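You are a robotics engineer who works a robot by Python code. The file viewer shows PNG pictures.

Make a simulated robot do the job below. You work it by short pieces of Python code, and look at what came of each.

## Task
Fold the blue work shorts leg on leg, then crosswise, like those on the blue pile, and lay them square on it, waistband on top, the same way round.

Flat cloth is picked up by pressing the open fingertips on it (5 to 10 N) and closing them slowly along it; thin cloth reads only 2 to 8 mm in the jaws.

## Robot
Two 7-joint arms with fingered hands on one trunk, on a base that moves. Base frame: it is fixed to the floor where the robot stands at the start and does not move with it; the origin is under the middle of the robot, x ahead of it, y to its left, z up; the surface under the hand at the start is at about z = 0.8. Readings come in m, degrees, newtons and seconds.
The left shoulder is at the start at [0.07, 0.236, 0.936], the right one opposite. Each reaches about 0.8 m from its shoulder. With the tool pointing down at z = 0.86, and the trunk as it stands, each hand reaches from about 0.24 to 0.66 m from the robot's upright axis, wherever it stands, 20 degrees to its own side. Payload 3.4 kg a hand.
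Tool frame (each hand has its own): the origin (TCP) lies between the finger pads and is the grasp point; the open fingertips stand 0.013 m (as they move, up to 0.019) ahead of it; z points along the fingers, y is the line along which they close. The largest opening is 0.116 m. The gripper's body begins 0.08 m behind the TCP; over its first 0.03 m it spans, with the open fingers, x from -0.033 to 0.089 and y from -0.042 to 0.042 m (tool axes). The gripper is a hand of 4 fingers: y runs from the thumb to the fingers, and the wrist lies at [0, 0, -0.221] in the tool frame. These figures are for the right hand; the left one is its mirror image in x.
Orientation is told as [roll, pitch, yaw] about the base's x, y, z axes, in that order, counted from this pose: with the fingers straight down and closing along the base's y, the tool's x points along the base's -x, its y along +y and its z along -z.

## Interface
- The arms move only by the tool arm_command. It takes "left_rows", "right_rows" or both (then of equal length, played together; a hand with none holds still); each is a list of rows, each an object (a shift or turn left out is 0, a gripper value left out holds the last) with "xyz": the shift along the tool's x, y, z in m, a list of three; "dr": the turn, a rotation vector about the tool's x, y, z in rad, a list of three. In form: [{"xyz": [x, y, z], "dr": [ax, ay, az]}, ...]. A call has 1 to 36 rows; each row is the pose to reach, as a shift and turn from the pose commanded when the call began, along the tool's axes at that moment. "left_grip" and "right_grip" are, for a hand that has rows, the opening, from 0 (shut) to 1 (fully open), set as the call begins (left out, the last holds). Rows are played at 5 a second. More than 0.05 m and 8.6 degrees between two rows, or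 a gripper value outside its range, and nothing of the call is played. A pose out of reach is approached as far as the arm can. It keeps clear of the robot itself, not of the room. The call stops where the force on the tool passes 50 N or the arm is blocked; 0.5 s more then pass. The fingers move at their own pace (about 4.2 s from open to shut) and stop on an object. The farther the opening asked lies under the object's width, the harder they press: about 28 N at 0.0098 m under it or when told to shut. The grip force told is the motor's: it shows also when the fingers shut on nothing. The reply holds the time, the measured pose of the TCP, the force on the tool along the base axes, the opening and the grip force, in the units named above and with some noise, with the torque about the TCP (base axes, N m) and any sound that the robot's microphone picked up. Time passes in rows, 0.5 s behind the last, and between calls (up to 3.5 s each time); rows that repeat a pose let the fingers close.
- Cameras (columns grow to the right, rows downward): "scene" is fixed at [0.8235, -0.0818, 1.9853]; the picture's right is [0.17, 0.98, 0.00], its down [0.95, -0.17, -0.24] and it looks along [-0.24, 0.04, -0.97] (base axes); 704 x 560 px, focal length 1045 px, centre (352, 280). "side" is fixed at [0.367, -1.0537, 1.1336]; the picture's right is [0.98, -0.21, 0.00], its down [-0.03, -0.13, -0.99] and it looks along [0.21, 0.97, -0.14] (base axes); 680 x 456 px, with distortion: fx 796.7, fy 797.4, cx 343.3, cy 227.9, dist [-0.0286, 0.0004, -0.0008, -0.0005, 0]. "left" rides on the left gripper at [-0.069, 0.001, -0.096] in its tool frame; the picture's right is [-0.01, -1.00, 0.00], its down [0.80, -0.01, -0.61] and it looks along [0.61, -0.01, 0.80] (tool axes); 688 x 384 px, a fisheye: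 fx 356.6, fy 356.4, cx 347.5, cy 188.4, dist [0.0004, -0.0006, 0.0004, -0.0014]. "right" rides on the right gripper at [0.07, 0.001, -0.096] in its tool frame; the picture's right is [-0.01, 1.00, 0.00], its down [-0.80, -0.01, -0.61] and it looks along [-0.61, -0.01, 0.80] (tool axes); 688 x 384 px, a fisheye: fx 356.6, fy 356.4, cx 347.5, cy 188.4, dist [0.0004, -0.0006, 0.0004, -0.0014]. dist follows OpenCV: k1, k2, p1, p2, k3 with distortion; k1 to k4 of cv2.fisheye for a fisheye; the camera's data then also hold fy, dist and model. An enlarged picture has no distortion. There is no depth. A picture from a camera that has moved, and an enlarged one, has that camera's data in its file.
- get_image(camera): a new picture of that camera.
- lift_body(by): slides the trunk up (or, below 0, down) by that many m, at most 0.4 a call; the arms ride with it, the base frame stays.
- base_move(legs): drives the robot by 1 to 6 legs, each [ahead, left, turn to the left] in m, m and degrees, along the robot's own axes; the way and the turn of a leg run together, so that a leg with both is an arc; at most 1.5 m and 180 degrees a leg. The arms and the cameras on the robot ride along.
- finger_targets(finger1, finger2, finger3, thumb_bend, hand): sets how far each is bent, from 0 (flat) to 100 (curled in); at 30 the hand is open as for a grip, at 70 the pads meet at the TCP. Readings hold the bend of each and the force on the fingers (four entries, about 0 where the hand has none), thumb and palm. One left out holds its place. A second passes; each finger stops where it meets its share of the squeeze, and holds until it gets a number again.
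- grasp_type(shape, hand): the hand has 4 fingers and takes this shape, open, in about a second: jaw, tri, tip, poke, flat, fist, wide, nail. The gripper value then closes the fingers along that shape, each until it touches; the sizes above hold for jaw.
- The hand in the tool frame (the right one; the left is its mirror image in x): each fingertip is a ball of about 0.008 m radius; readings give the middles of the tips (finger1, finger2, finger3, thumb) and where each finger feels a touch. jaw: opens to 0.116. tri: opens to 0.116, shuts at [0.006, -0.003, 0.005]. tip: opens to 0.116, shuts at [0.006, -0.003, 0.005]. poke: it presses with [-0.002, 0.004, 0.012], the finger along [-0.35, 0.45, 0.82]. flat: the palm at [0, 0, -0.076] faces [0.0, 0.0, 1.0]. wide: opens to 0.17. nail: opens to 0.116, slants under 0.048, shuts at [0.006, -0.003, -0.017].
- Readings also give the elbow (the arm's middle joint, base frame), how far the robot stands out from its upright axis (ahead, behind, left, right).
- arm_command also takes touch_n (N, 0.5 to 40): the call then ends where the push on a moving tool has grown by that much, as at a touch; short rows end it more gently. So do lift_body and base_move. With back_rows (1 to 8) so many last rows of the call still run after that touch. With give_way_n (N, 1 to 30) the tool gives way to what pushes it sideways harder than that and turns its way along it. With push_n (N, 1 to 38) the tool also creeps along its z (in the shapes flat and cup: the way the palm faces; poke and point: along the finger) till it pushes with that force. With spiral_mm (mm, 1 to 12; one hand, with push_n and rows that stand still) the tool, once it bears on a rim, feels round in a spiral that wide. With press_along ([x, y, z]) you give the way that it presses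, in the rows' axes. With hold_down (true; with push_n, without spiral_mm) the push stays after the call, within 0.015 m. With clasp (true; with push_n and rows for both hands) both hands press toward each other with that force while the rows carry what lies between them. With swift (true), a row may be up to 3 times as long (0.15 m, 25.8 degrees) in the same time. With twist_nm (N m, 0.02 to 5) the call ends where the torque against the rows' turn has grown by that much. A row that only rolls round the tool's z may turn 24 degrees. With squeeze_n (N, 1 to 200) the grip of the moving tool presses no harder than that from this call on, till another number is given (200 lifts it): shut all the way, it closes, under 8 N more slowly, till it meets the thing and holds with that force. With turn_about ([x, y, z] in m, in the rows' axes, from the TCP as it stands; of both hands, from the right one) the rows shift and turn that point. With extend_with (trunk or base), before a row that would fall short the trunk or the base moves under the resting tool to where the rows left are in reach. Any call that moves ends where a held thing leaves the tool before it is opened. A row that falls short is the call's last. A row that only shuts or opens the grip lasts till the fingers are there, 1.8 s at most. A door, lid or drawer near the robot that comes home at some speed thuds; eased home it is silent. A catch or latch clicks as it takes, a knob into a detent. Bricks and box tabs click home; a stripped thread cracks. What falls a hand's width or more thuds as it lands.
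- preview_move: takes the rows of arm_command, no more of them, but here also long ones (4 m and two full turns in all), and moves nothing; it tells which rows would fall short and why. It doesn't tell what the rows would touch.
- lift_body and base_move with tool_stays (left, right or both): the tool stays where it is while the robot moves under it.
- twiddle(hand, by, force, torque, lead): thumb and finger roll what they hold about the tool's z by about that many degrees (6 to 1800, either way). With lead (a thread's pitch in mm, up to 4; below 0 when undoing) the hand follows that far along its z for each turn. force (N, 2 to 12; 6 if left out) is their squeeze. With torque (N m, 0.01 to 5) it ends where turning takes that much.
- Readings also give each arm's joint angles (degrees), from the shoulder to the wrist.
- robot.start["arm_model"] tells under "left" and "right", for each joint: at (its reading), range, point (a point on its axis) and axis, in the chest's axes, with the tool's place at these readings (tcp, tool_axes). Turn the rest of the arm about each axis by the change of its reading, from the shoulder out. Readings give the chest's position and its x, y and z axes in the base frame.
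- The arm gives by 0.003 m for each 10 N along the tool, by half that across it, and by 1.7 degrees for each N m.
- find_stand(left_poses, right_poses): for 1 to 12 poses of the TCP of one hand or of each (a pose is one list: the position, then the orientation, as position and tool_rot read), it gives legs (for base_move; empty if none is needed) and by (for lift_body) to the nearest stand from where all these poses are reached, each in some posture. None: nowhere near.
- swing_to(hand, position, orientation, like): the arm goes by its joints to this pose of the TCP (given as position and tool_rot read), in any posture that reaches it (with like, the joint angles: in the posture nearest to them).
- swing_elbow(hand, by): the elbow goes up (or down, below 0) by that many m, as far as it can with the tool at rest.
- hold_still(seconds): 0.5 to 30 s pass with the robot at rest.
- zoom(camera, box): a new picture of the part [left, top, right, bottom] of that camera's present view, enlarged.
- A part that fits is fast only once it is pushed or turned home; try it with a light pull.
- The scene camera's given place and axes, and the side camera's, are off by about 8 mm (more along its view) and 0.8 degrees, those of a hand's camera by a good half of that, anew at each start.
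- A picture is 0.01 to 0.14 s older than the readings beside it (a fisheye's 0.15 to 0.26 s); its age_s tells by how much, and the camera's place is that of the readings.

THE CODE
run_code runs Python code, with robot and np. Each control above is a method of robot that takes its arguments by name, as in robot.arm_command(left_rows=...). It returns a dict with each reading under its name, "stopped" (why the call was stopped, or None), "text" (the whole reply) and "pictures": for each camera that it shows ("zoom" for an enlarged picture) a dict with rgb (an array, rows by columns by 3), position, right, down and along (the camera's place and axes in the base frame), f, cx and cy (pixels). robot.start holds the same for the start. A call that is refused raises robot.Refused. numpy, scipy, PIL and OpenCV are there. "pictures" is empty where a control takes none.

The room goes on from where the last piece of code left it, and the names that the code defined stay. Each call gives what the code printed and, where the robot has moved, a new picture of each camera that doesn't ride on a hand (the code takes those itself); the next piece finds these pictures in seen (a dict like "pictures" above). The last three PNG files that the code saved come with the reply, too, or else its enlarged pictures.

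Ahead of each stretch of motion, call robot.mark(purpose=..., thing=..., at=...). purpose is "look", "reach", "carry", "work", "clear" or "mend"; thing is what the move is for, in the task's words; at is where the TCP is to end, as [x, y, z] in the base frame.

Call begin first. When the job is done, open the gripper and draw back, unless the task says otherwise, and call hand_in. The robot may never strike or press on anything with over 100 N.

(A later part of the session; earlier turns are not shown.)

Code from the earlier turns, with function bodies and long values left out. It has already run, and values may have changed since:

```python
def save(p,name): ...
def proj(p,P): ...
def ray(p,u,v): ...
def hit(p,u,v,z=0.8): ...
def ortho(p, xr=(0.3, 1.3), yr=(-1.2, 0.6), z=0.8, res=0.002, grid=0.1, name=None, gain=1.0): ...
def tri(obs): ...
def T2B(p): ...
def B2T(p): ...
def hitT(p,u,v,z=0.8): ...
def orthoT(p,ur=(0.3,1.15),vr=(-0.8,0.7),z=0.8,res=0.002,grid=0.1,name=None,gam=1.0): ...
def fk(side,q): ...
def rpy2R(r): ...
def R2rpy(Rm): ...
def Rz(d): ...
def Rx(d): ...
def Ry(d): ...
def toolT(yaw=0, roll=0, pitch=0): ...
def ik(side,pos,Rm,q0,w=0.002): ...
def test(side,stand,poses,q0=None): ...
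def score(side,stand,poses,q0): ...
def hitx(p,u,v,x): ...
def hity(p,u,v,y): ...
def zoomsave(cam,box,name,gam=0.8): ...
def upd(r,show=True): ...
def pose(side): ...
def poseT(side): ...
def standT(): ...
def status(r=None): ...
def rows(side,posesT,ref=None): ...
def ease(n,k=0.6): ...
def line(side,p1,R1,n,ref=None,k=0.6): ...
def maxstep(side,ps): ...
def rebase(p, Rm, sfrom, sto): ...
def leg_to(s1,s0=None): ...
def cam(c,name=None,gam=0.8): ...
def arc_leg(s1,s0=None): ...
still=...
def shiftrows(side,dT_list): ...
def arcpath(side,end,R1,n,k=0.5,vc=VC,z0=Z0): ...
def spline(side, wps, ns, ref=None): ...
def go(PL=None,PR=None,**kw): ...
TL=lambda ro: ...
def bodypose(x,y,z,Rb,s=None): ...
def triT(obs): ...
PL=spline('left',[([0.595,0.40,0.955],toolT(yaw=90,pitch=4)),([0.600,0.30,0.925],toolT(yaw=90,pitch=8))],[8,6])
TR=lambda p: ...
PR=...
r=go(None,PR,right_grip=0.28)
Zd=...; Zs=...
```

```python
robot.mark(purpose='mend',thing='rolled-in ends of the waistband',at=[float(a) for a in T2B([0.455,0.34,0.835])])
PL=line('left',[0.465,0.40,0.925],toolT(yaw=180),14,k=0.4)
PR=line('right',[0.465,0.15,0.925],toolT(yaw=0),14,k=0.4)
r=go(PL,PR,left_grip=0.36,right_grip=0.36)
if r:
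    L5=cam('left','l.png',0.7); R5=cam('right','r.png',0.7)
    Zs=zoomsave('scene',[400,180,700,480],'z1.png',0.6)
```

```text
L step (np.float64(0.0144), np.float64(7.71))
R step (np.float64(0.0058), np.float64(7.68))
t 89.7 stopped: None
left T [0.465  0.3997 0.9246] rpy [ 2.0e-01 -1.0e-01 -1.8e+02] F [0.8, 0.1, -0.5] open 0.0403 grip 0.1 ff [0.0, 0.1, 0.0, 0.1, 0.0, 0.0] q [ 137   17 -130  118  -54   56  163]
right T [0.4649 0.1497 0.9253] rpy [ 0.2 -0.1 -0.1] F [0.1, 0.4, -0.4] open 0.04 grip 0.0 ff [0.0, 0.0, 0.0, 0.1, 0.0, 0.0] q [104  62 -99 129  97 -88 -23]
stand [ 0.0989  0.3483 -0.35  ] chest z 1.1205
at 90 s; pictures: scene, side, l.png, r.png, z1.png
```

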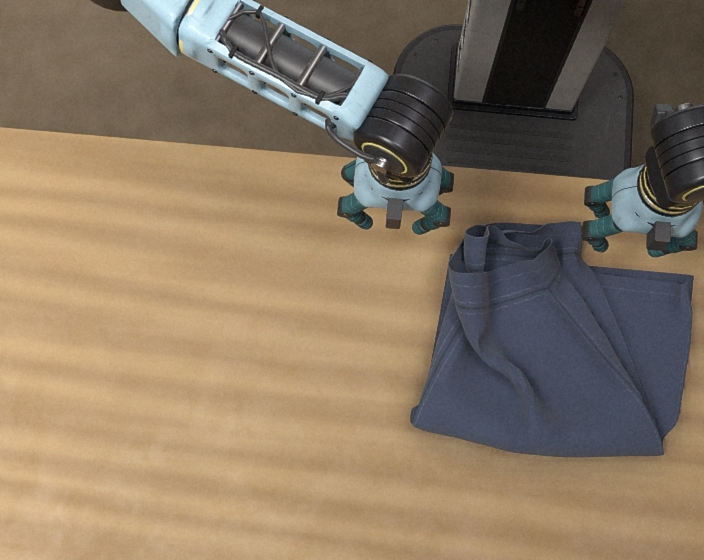

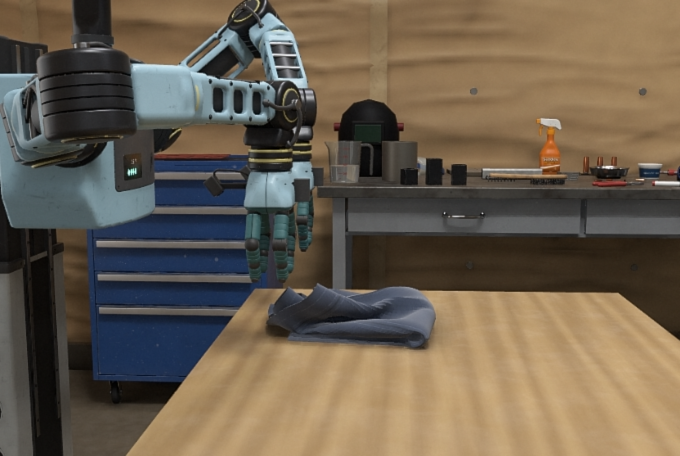

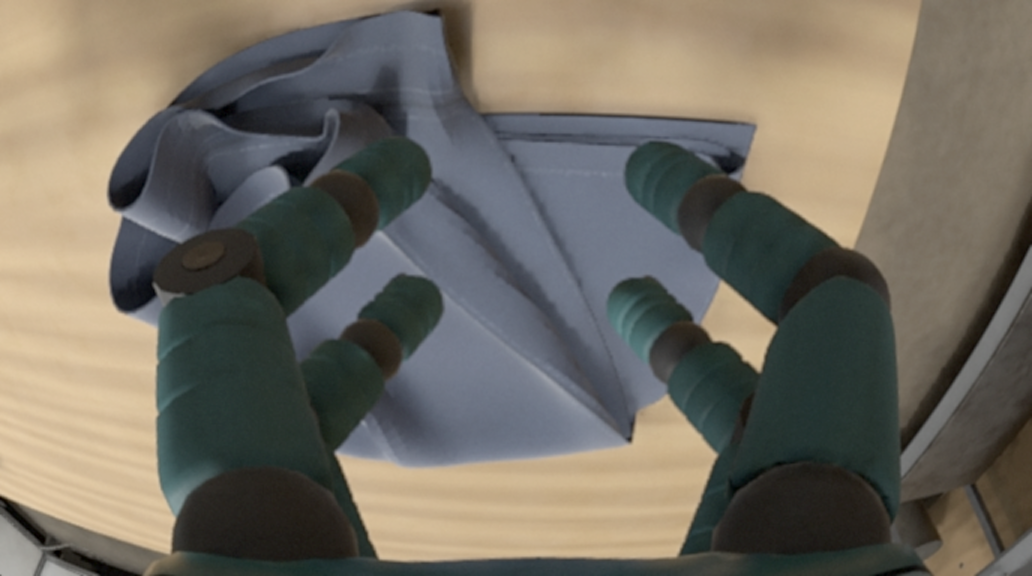

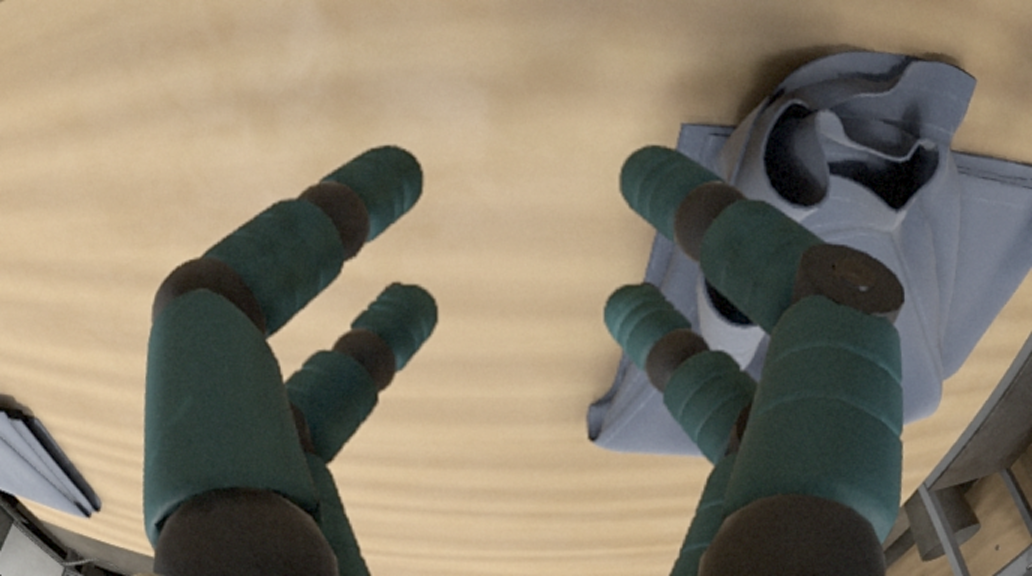

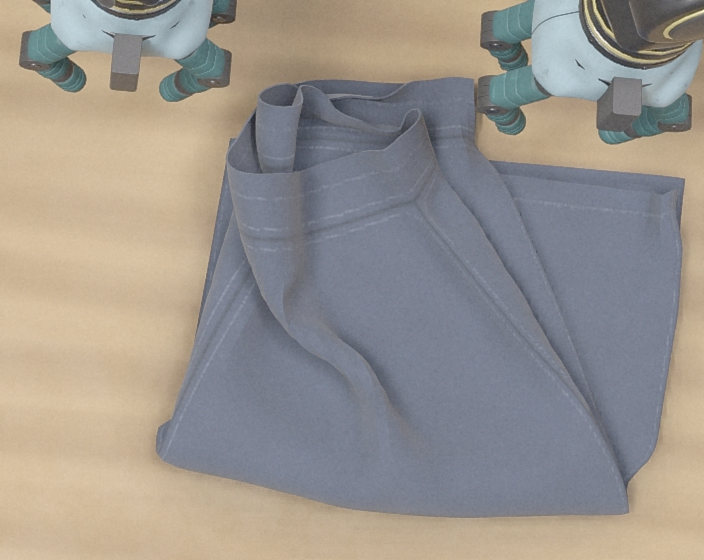

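```python
Zl=zoomsave('left',[130,20,330,220],'z1.png',0.65)
Zr=zoomsave('right',[490,20,670,200],'z2.png',0.65)
Zs2=zoomsave('scene',[440,205,600,333],'z3.png',0.55)
print('seam corner',triT([(Zs,392,146),(L5,285/1.5,168/1.5),(R5,897/1.5,208/1.5)]))
print('LF tip',triT([(Zs,415,110),(L5,331/1.5,110/1.5),(R5,920/1.5,141/1.5)]))
print('RB corner',triT([(Zs,473,79),(L5,440/1.5,14/1.5),(R5,975/1.5,77/1.5)]))
print('junction',triT([(Zs,416,204),(R5,895/1.5,232/1.5)]))
```

```text
seam corner (array([0.484 , 0.3137, 0.8464]), array([0.0053, 0.0085, 0.0045]))
LF tip (array([0.4597, 0.33  , 0.8333]), array([0.0026, 0.0021, 0.0018]))
RB corner (array([0.4284, 0.3707, 0.8159]), array([0.0022, 0.0019, 0.0011]))
junction (array([0.5156, 0.3386, 0.8249]), array([0.0017, 0.0017]))
at 90 s; pictures: z1.png, z2.png, z3.png
```

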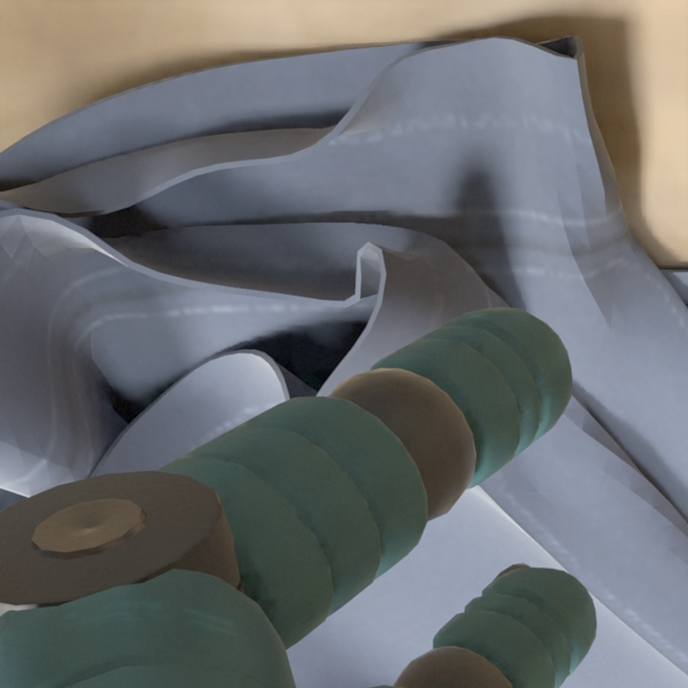

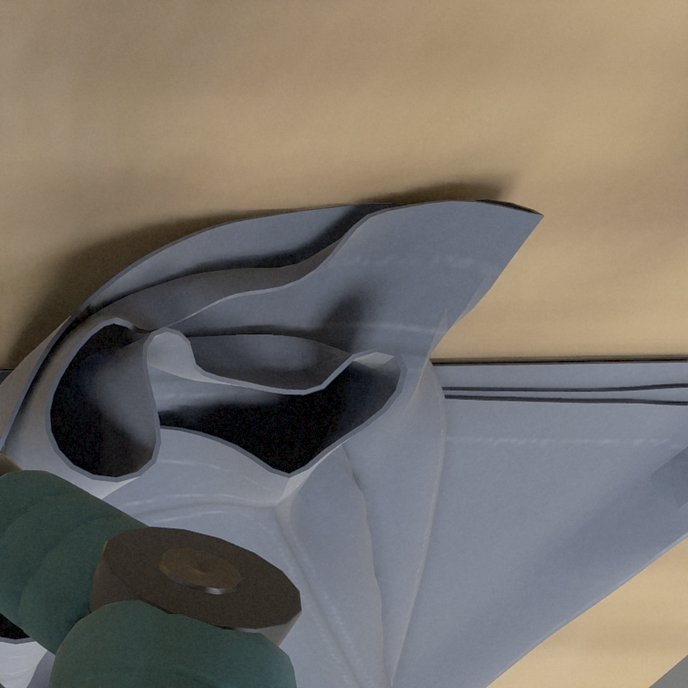

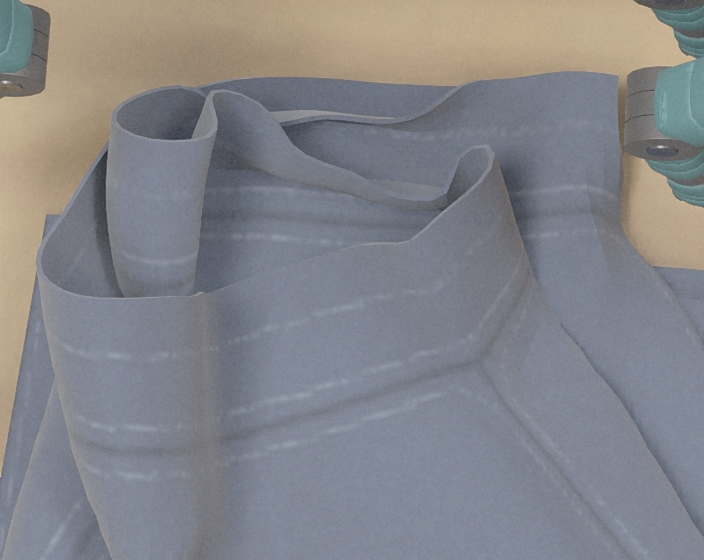

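```python
PL=spline('left',[([0.494,0.345,0.875],toolT(yaw=180)),([0.496,0.339,0.8255],toolT(yaw=180))],[5,5])
r=go(PL,None)
if r:
    La=cam('left','l0.png',0.7)
    r=upd(robot.arm_command(left_rows=still*8,left_grip=0,squeeze_n=15))
    L5=cam('left','l.png',0.7); R5=cam('right')
    Zr=zoomsave('right',[490,20,670,200],'z2.png',0.65)
```

```text
L step (np.float64(0.0202), np.float64(0.07))
t 92.2 stopped: None
left T [0.4957 0.3391 0.8262] rpy [-1.000e-01  1.000e-01 -1.799e+02] F [0.5, 0.3, 1.5] open 0.0403 grip 0.1 ff [0.0, 0.0, 0.0, 0.0, 0.0, 0.1] q [ 121    0 -134  101  -58   47  166]
right T [0.4649 0.1494 0.9254] rpy [ 0.2 -0.1 -0.3] F [-0.1, 0.1, -0.7] open 0.04 grip 0.1 ff [0.1, 0.1, 0.0, 0.1, 0.1, 0.0] q [104  62 -99 130  97 -88 -23]
stand [ 0.0989  0.3483 -0.35  ] chest z 1.1205
t 96.8 stopped: None
left T [0.4957 0.3393 0.8263] rpy [-1.0e-01  1.0e-01 -1.8e+02] F [0.7, 0.5, 1.7] open 0.0 grip 14.7 ff [0.0, 0.0, 0.1, 0.1, 0.0, 0.1] q [ 121    0 -134  101  -58   47  166]
right T [0.4649 0.1494 0.9254] rpy [ 0.2 -0.1 -0.3] F [0.0, -0.1, -1.0] open 0.04 grip 0.1 ff [0.0, 0.0, 0.0, 0.0, 0.0, 0.1] q [104  62 -99 130  97 -88 -23]
stand [ 0.0989  0.3483 -0.35  ] chest z 1.1205
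at 97 s; pictures: scene, side, l0.png, l.png, z2.png
```

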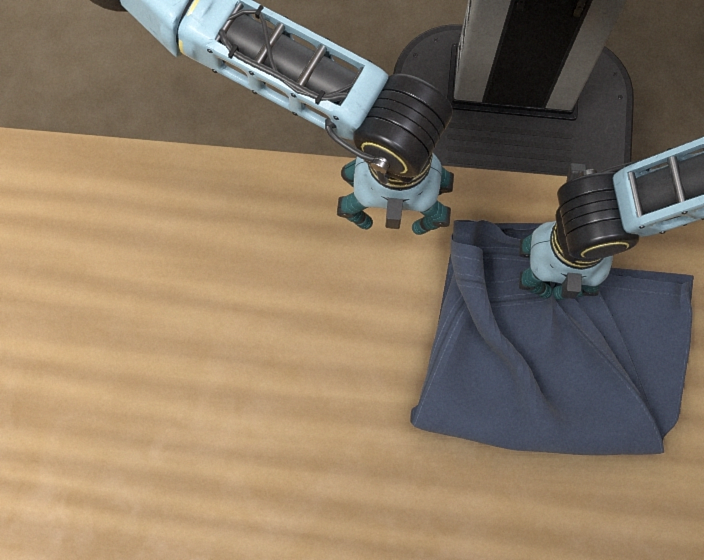

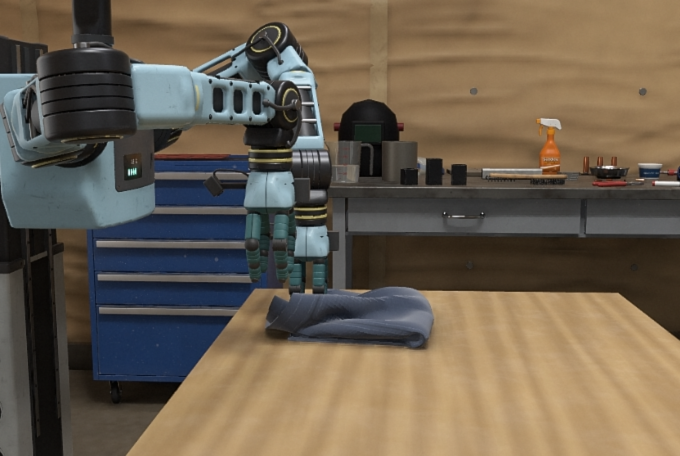

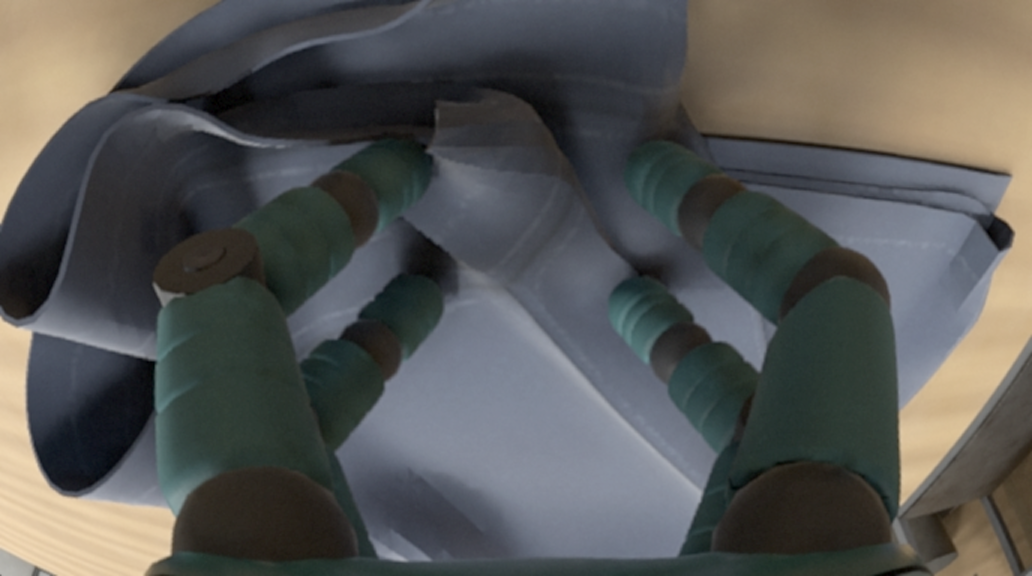

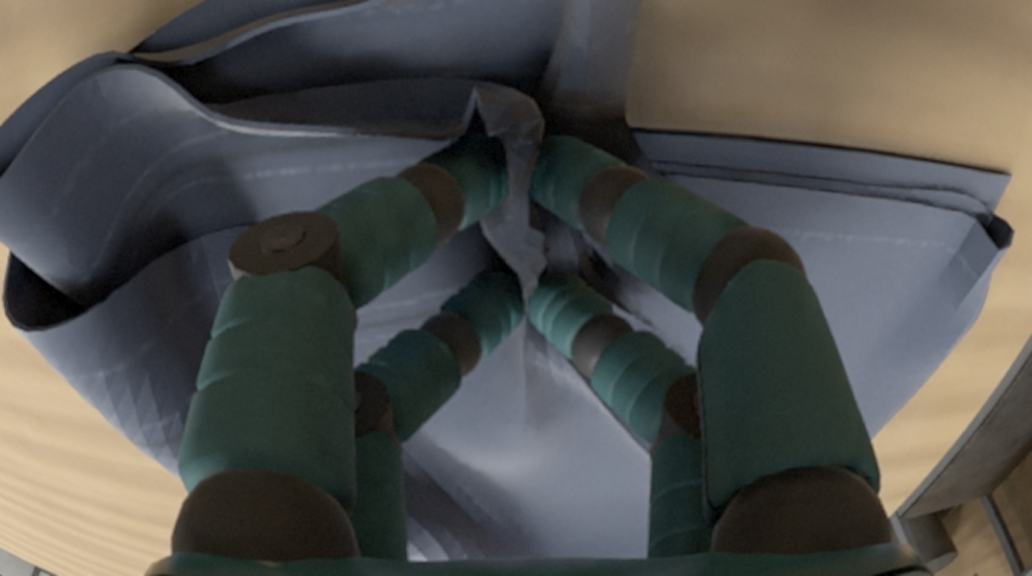

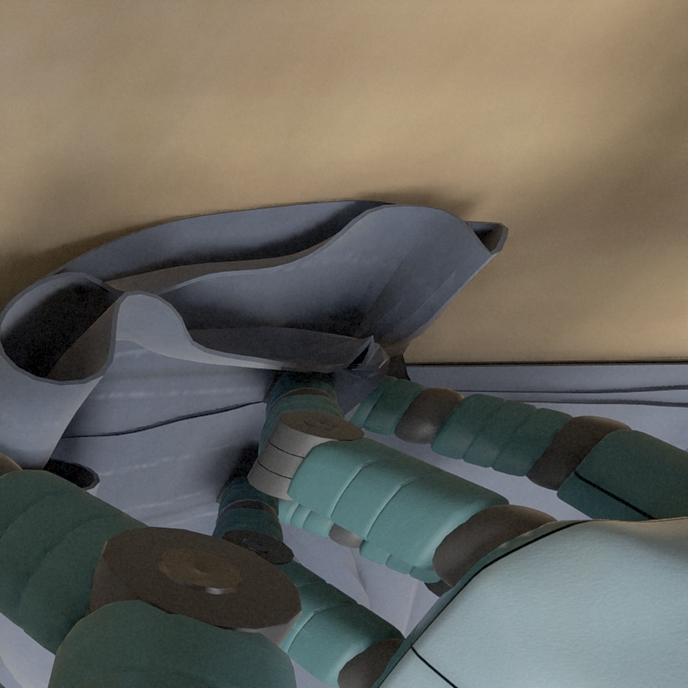

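```python
PL=spline('left',[([0.489,0.345,0.842],toolT(yaw=179)),([0.472,0.362,0.846],toolT(yaw=176))],[3,4])
r=go(PL,None)
if r:
    L5=cam('left','l.png',0.7); R5=cam('right')
    Zr=zoomsave('right',[480,20,670,210],'z2.png',0.65)
    Zs=zoomsave('scene',[400,180,700,480],'z1.png',0.6)
```

```text
L step (np.float64(0.0074), np.float64(0.93))
t 98.6 stopped: None
left T [0.4722 0.3611 0.8456] rpy [ 0.00e+00 -1.00e-01  1.76e+02] F [1.0, 0.1, 0.1] open 0.0 grip 15.4 ff [0.0, 0.0, 0.0, 0.0, 0.0, 0.1] q [ 126    5 -133  110  -59   46  165]
right T [0.4649 0.1494 0.9254] rpy [ 0.2 -0.1 -0.3] F [0.1, 0.0, -0.6] open 0.04 grip 0.1 ff [0.1, 0.0, 0.0, 0.0, 0.1, 0.1] q [104  62 -99 130  97 -88 -23]
stand [ 0.0989  0.3483 -0.35  ] chest z 1.1205
at 99 s; pictures: scene, side, l.png, z2.png, z1.png
```

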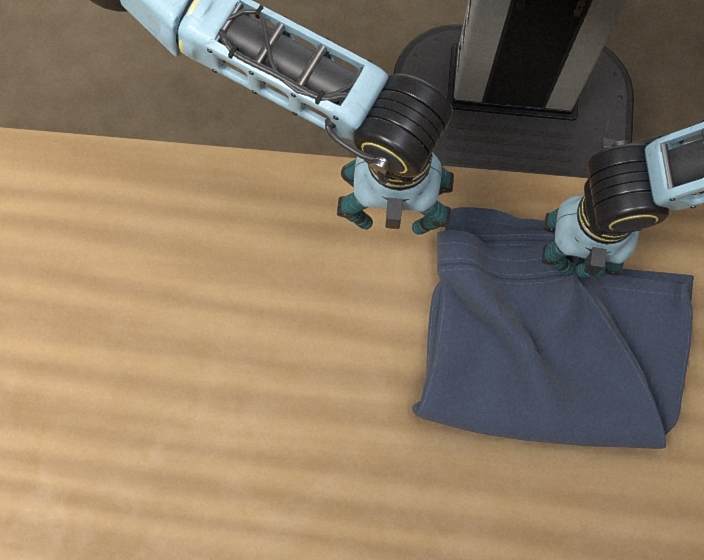

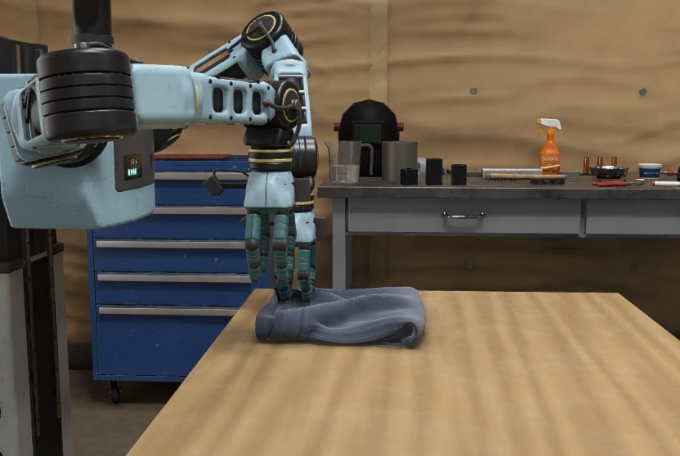

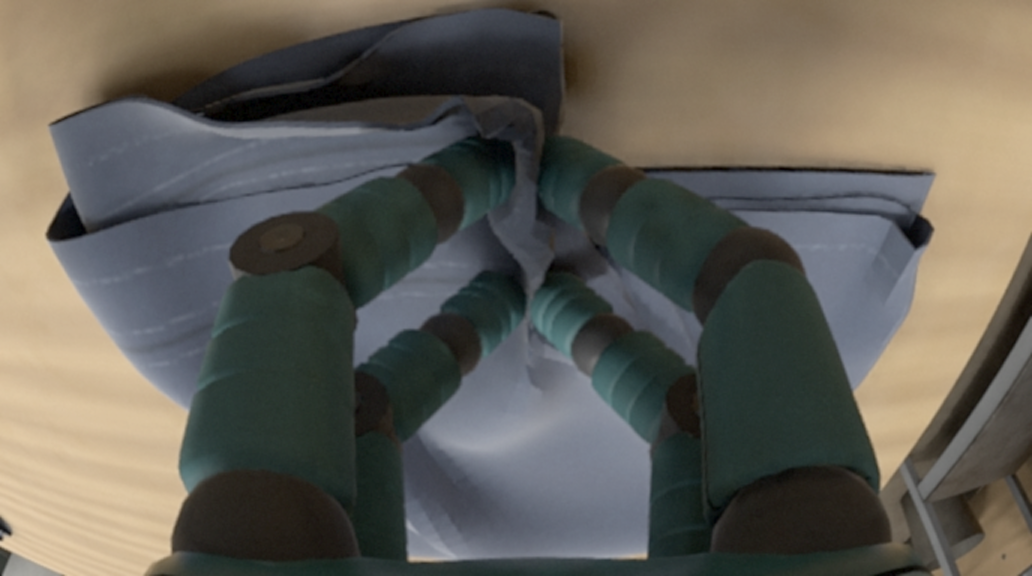

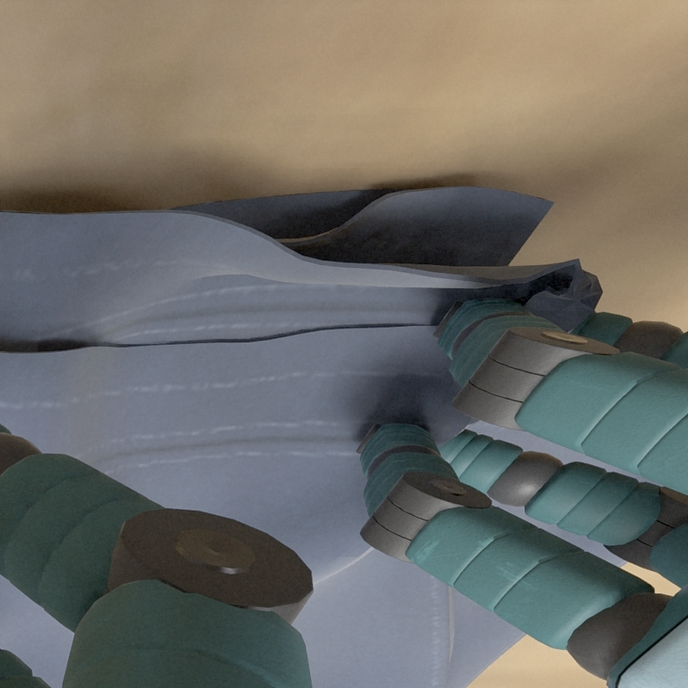

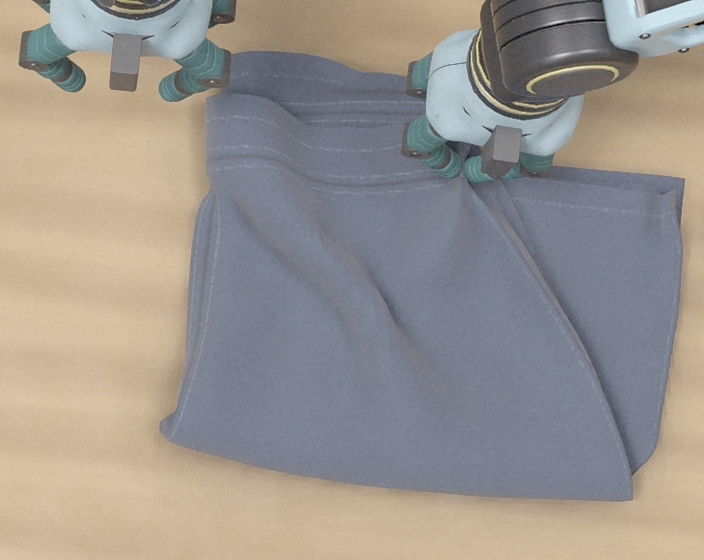

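```python
orthoT(Zs,ur=(0.38,0.74),vr=(0.16,0.54),z=0.82,name='o1.png',res=0.0005,grid=0.02,gam=0.55)
Zd=zoomsave('side',[230,255,450,375],'z2.png',0.7)
print('RB corner',triT([(L5,558/1.5,16/1.5),(Zr,553,202)]))
print('LF tip',triT([(L5,462/1.5,100/1.5),(Zr,579,260)]))
print('inner loop',triT([(L5,51/1.5,124/1.5),(Zs,224,57)]))
print('outer loop',triT([(L5,47/1.5,238/1.5),(Zs,207,97)]))
```

```text
RB corner (array([0.4258, 0.3737, 0.8169]), array([0.0025, 0.0025]))
LF tip (array([0.4343, 0.3541, 0.8489]), array([0.0016, 0.0016]))
inner loop (array([0.428 , 0.2138, 0.8152]), array([0.0022, 0.0022]))
outer loop (array([0.4609, 0.2043, 0.8303]), array([0.0011, 0.0011]))
at 99 s; pictures: o1.png, z2.png
```

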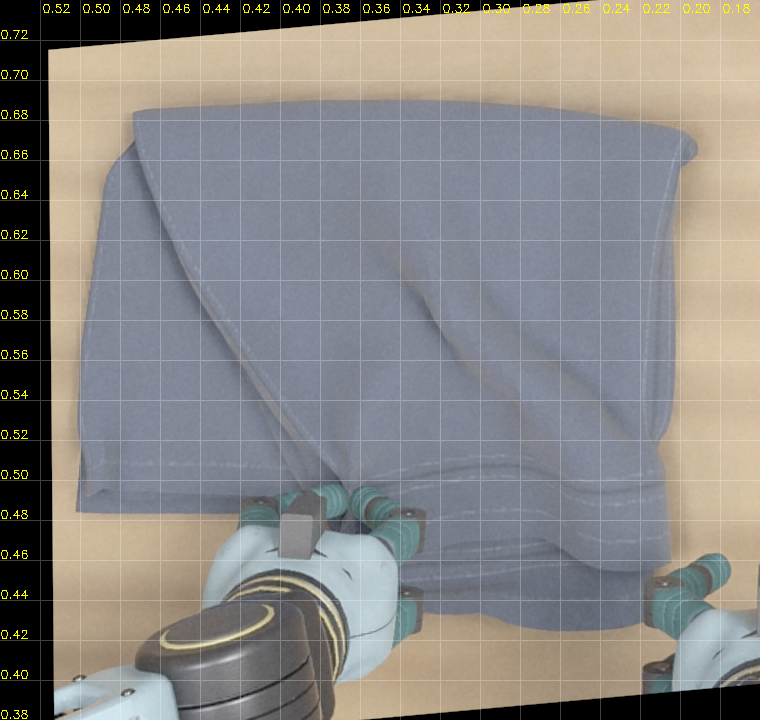

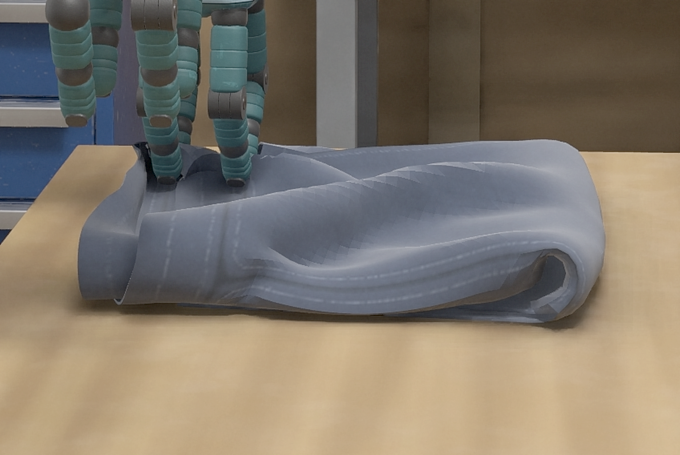

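```python
PL=line('left',[0.461,0.384,0.834],toolT(yaw=178,roll=-10),6)
r=go(PL,None)
if r:
    L5=cam('left','l.png',0.7); R5=cam('right')
    Zs=zoomsave('scene',[400,180,700,480],'z1.png',0.6)
    Zd=zoomsave('side',[230,255,450,375],'z2.png',0.7)
```

```text
L step (np.float64(0.0059), np.float64(2.15))
t 100.3 stopped: None
left T [0.4612 0.3842 0.8344] rpy [ 10.    0.5 178. ] F [0.0, -0.4, -0.1] open 0.0 grip 15.1 ff [0.1, 0.0, 0.0, 0.0, 0.0, 0.0] q [ 128   14 -139  120  -66   33  166]
right T [0.465  0.1495 0.9254] rpy [ 0.2 -0.1 -0.3] F [-0.2, 0.1, -0.7] open 0.04 grip 0.1 ff [0.0, 0.1, 0.0, 0.1, 0.0, 0.0] q [104  62 -99 130  97 -88 -23]
stand [ 0.0989  0.3483 -0.35  ] chest z 1.1205
at 101 s; pictures: scene, side, l.png, z1.png, z2.png
```

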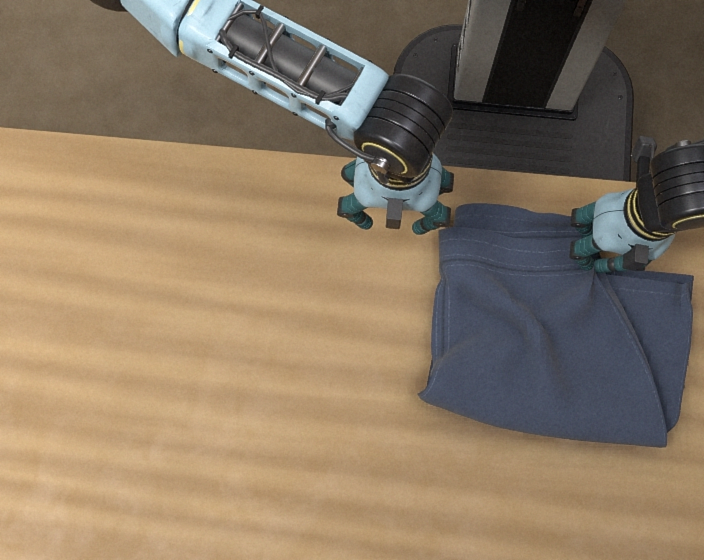

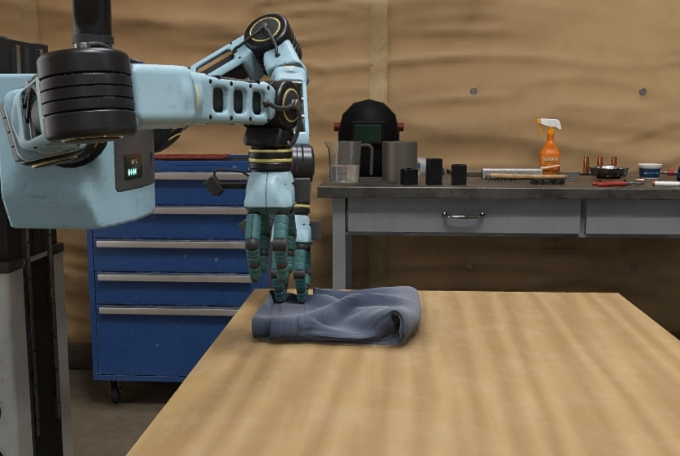

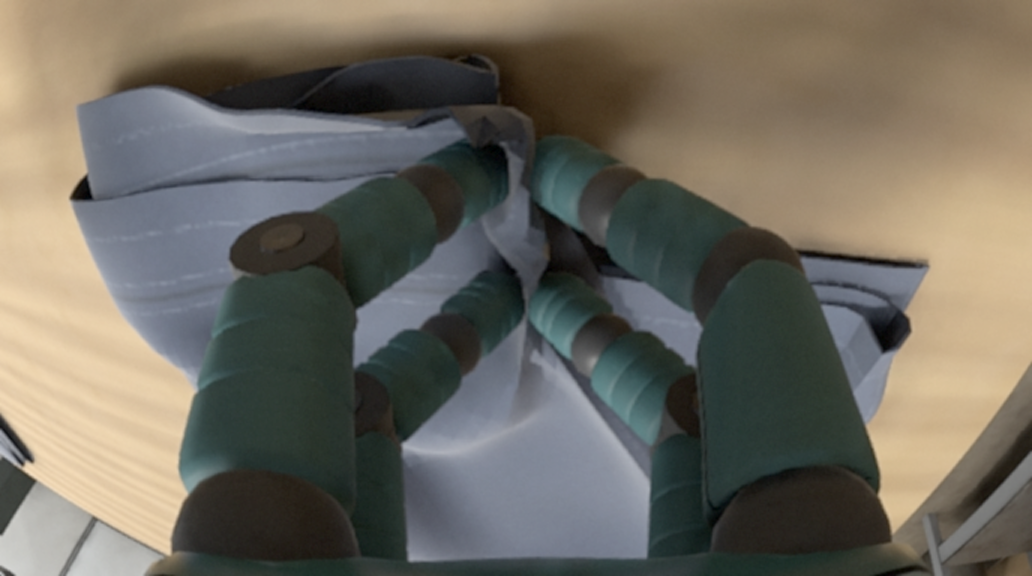

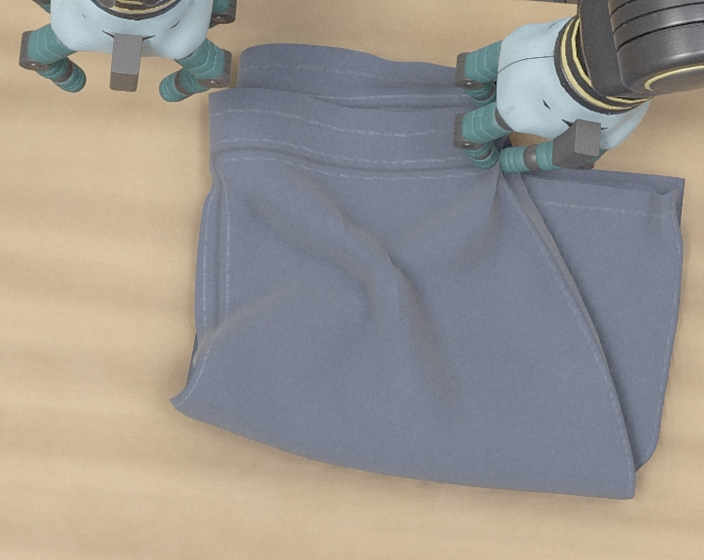

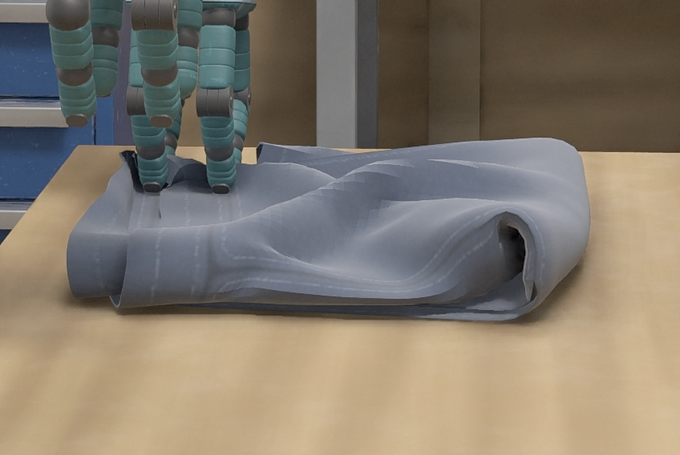

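```python
PL=line('left',[0.470,0.376,0.832],toolT(yaw=177,roll=-10),4)
r=go(PL,None)
robot.mark(purpose='clear',thing='corner of the waistband',at=[float(a) for a in T2B([0.52,0.45,0.92])])
PL=spline('left',[([0.470,0.377,0.834],toolT(yaw=177,roll=-10)),([0.470,0.392,0.865],toolT(yaw=175,roll=-6)),([0.53,0.47,0.93],toolT(yaw=150))],[5,4,6])
r=go(PL,None,left_grip=0.27)
if r:
    L5=cam('left','l.png',0.7); R5=cam('right')
    Zs=zoomsave('scene',[400,180,700,480],'z1.png',0.6)
    Zd=zoomsave('side',[230,255,450,375],'z2.png',0.7)
```

```text
L step (np.float64(0.0038), np.float64(0.31))
t 101.8 stopped: None
left T [0.4694 0.3763 0.8317] rpy [  9.9   0.4 177. ] F [0.0, 0.8, 0.3] open 0.0 grip 14.8 ff [0.0, 0.0, 0.1, 0.1, 0.0, 0.0] q [ 126   13 -138  117  -64   34  164]
right T [0.4649 0.1497 0.9254] rpy [ 0.2 -0.1 -0.3] F [-0.2, 0.1, -0.7] open 0.04 grip 0.1 ff [0.1, 0.0, 0.1, 0.0, 0.0, 0.1] q [104  62 -99 130  97 -88 -23]
stand [ 0.0989  0.3483 -0.35  ] chest z 1.1205
L step (np.float64(0.0267), np.float64(6.24))
t 106.1 stopped: None
left T [0.5302 0.4707 0.9295] rpy [  0.3  -0.  150. ] F [-0.2, 0.3, -0.5] open 0.0319 grip 0.1 ff [0.0, 0.0, 0.0, 0.0, 0.0, 0.0] q [ 128   33 -127  110  -64   68  122]
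right T [0.4648 0.1498 0.9255] rpy [ 0.2 -0.1 -0.3] F [-0.1, -0.2, -0.6] open 0.04 grip 0.0 ff [0.0, 0.1, 0.0, 0.0, 0.0, 0.1] q [104  62 -99 130  97 -88 -23]
stand [ 0.0989  0.3483 -0.35  ] chest z 1.1205
at 106 s; pictures: scene, side, l.png, z1.png, z2.png
```

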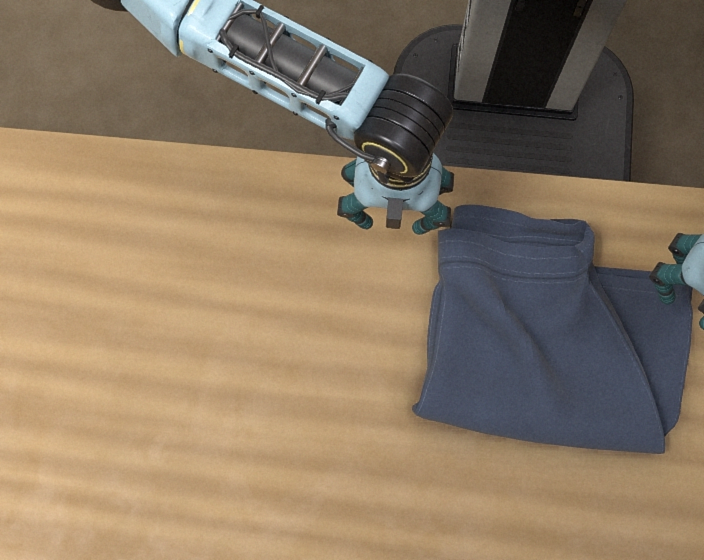

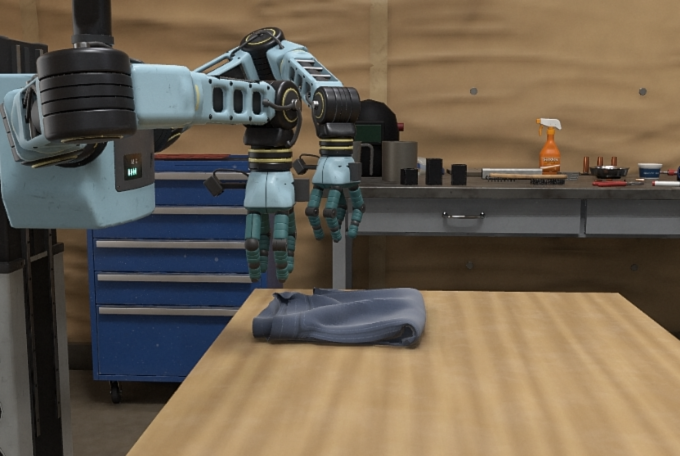

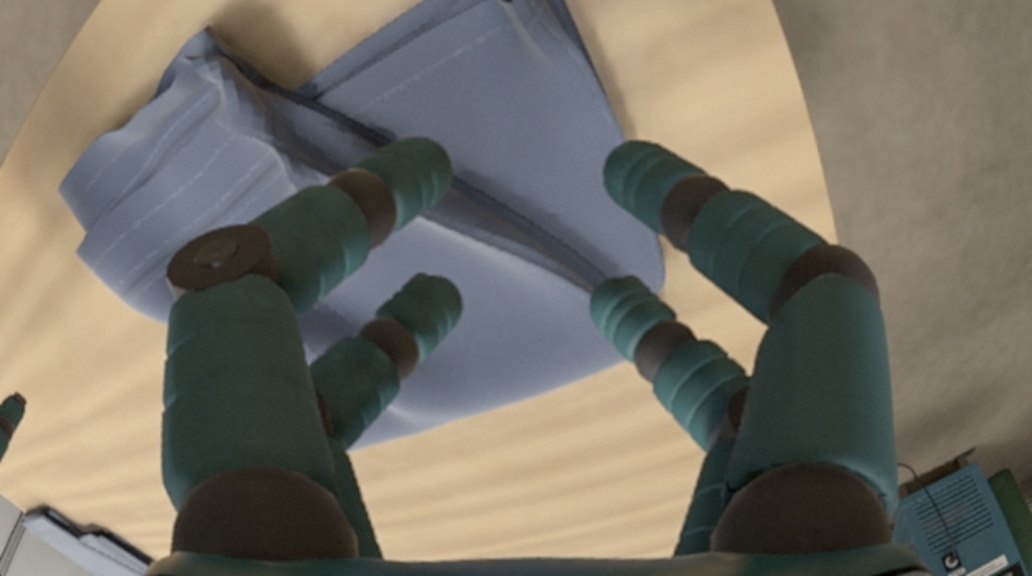

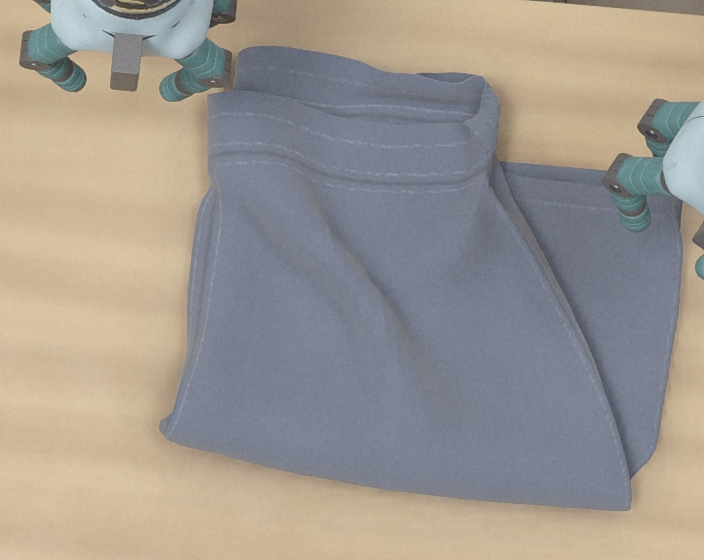

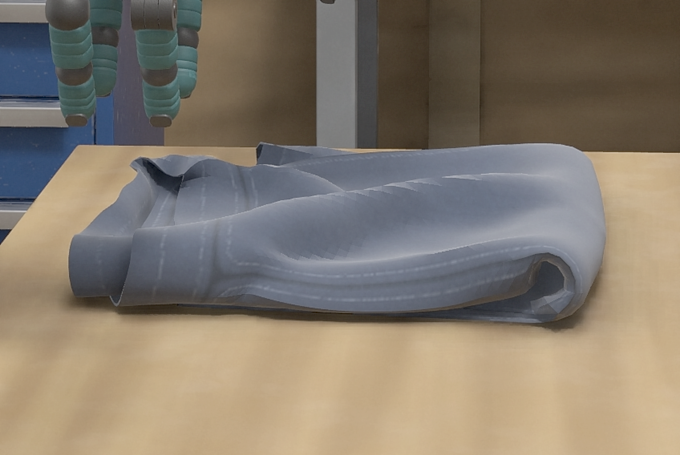

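```python
status()
Zs=robot.zoom(camera='scene',box=[400,180,700,480])['pictures']['zoom']
orthoT(Zs,ur=(0.38,0.74),vr=(0.16,0.54),z=0.82,name='o1.png',res=0.0005,grid=0.02,gam=0.55)
Zd=zoomsave('side',[340,270,450,360],'z2.png',0.7)
R5=cam('right','r.png',0.7)
for uv in [(160,425),(180,444),(300,478),(450,497),(630,510)]: print('fold',uv,hitT(Zs,*uv,0.822))
```

```text
left T [0.5302 0.4707 0.9295] rpy [  0.3  -0.  150. ] F [-0.2, 0.3, -0.5] open 0.0319 grip 0.1 ff [0.0, 0.0, 0.0, 0.0, 0.0, 0.0] q [ 128   33 -127  110  -64   68  122]
right T [0.4648 0.1498 0.9255] rpy [ 0.2 -0.1 -0.3] F [-0.1, -0.2, -0.6] open 0.04 grip 0.0 ff [0.0, 0.1, 0.0, 0.0, 0.0, 0.1] q [104  62 -99 130  97 -88 -23]
stand [ 0.0989  0.3483 -0.35  ] chest z 1.1205
fold (160, 425) [0.6655 0.1918 0.822 ]
fold (180, 444) [0.6757 0.2045 0.822 ]
fold (300, 478) [0.6893 0.2768 0.822 ]
fold (450, 497) [0.6925 0.3658 0.822 ]
fold (630, 510) [0.6905 0.4719 0.822 ]
at 106 s; pictures: o1.png, z2.png, r.png
```

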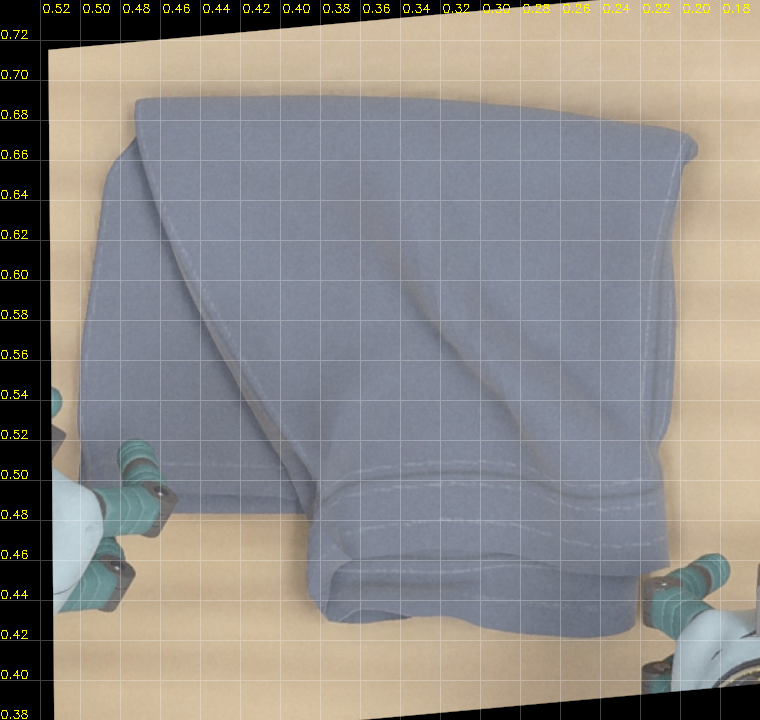

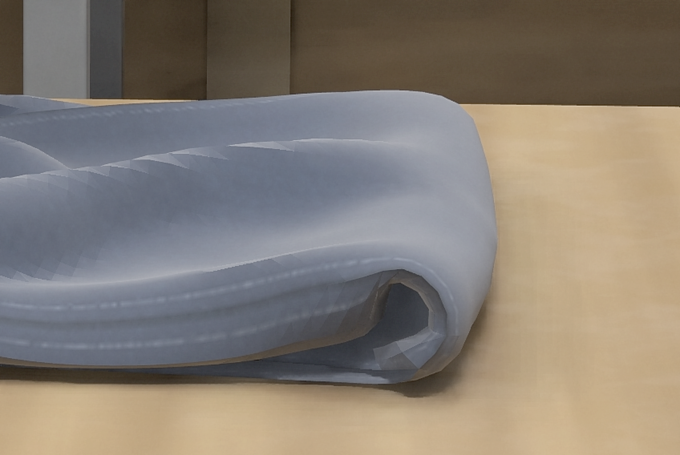

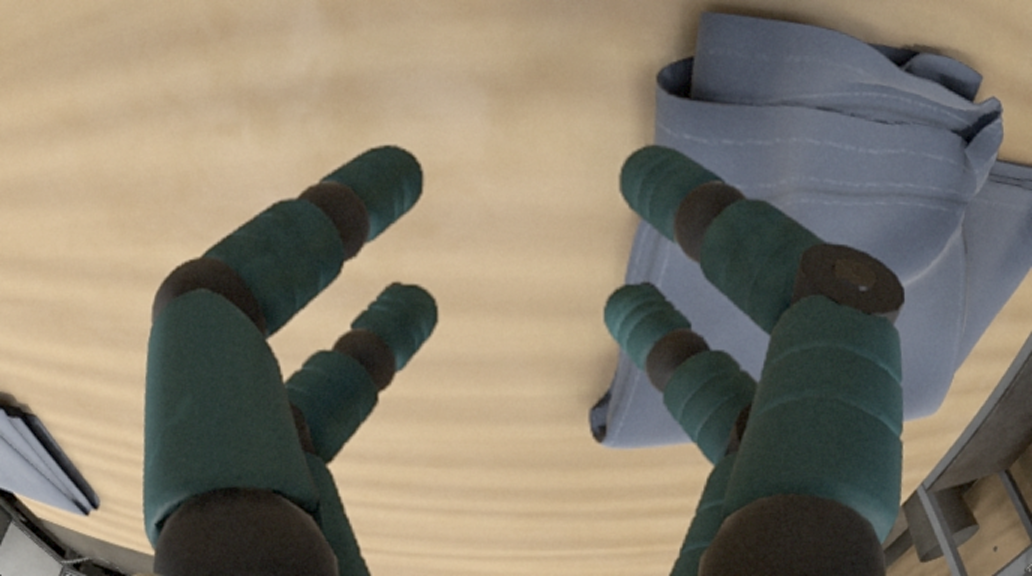

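```python
robot.mark(purpose='reach',thing='cross fold of the blue work shorts',at=[float(a) for a in T2B([0.678,0.335,0.82])])
PL=spline('left',[([0.665,0.43,0.895],toolT(yaw=98,pitch=4)),([0.679,0.425,0.868],toolT(yaw=90,pitch=5)),([0.679,0.425,0.830],toolT(yaw=90,pitch=5))],[13,3,4])
PR=spline('right',[([0.660,0.235,0.895],toolT(yaw=-80,pitch=4)),([0.676,0.245,0.868],toolT(yaw=-90,pitch=5)),([0.676,0.245,0.830],toolT(yaw=-90,pitch=5))],[13,3,4])
print(maxstep('left',PL),maxstep('right',PR))
r=go(PL,PR,left_grip=0.38,right_grip=0.33)
if r:
    r=upd(robot.arm_command(left_rows=still*6,right_rows=still*6,push_n=7))
    L5=cam('left','l.png',0.7); R5=cam('right','r.png',0.7)
    Zd=zoomsave('side',[340,260,480,360],'z2.png',0.7)
```

```text
(np.float64(0.0152), np.float64(4.99)) (np.float64(0.024), np.float64(8.23))
L step (np.float64(0.0152), np.float64(4.99))
R step (np.float64(0.024), np.float64(8.23))
t 111.3 stopped: None
left T [0.6796 0.4247 0.8307] rpy [ 4.7  0.1 90.2] F [-0.1, -0.6, 1.0] open 0.0434 grip 0.0 ff [0.0, 0.0, 0.0, 0.1, 0.0, 0.0] q [  94    6 -117   47  -65   78   37]
right T [0.6769 0.2455 0.83  ] rpy [ -5.1   0.  -90. ] F [-0.1, -0.3, 1.4] open 0.0381 grip 0.2 ff [0.0, 0.1, 0.0, 0.1, 0.0, 0.0] q [  90   11 -105   50  102  -82   37]
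stand [ 0.0989  0.3483 -0.35  ] chest z 1.1179
t 113.0 stopped: None
left T [0.6779 0.4239 0.8192] rpy [ 4.8  0.1 90.1] F [1.3, -0.4, 4.1] open 0.0434 grip 0.0 ff [0.1, 0.1, 0.0, 0.0, 0.0, 0.0] q [  93    5 -117   46  -65   77   37]
right T [0.6752 0.245  0.8196] rpy [ -5.1   0.  -90. ] F [0.0, -0.4, 3.5] open 0.0378 grip 0.1 ff [0.0, 0.0, 0.0, 0.1, 0.0, 0.1] q [  88   11 -105   50  102  -81   37]
stand [ 0.0989  0.3483 -0.35  ] chest z 1.118
at 113 s; pictures: scene, side, l.png, r.png, z2.png
```

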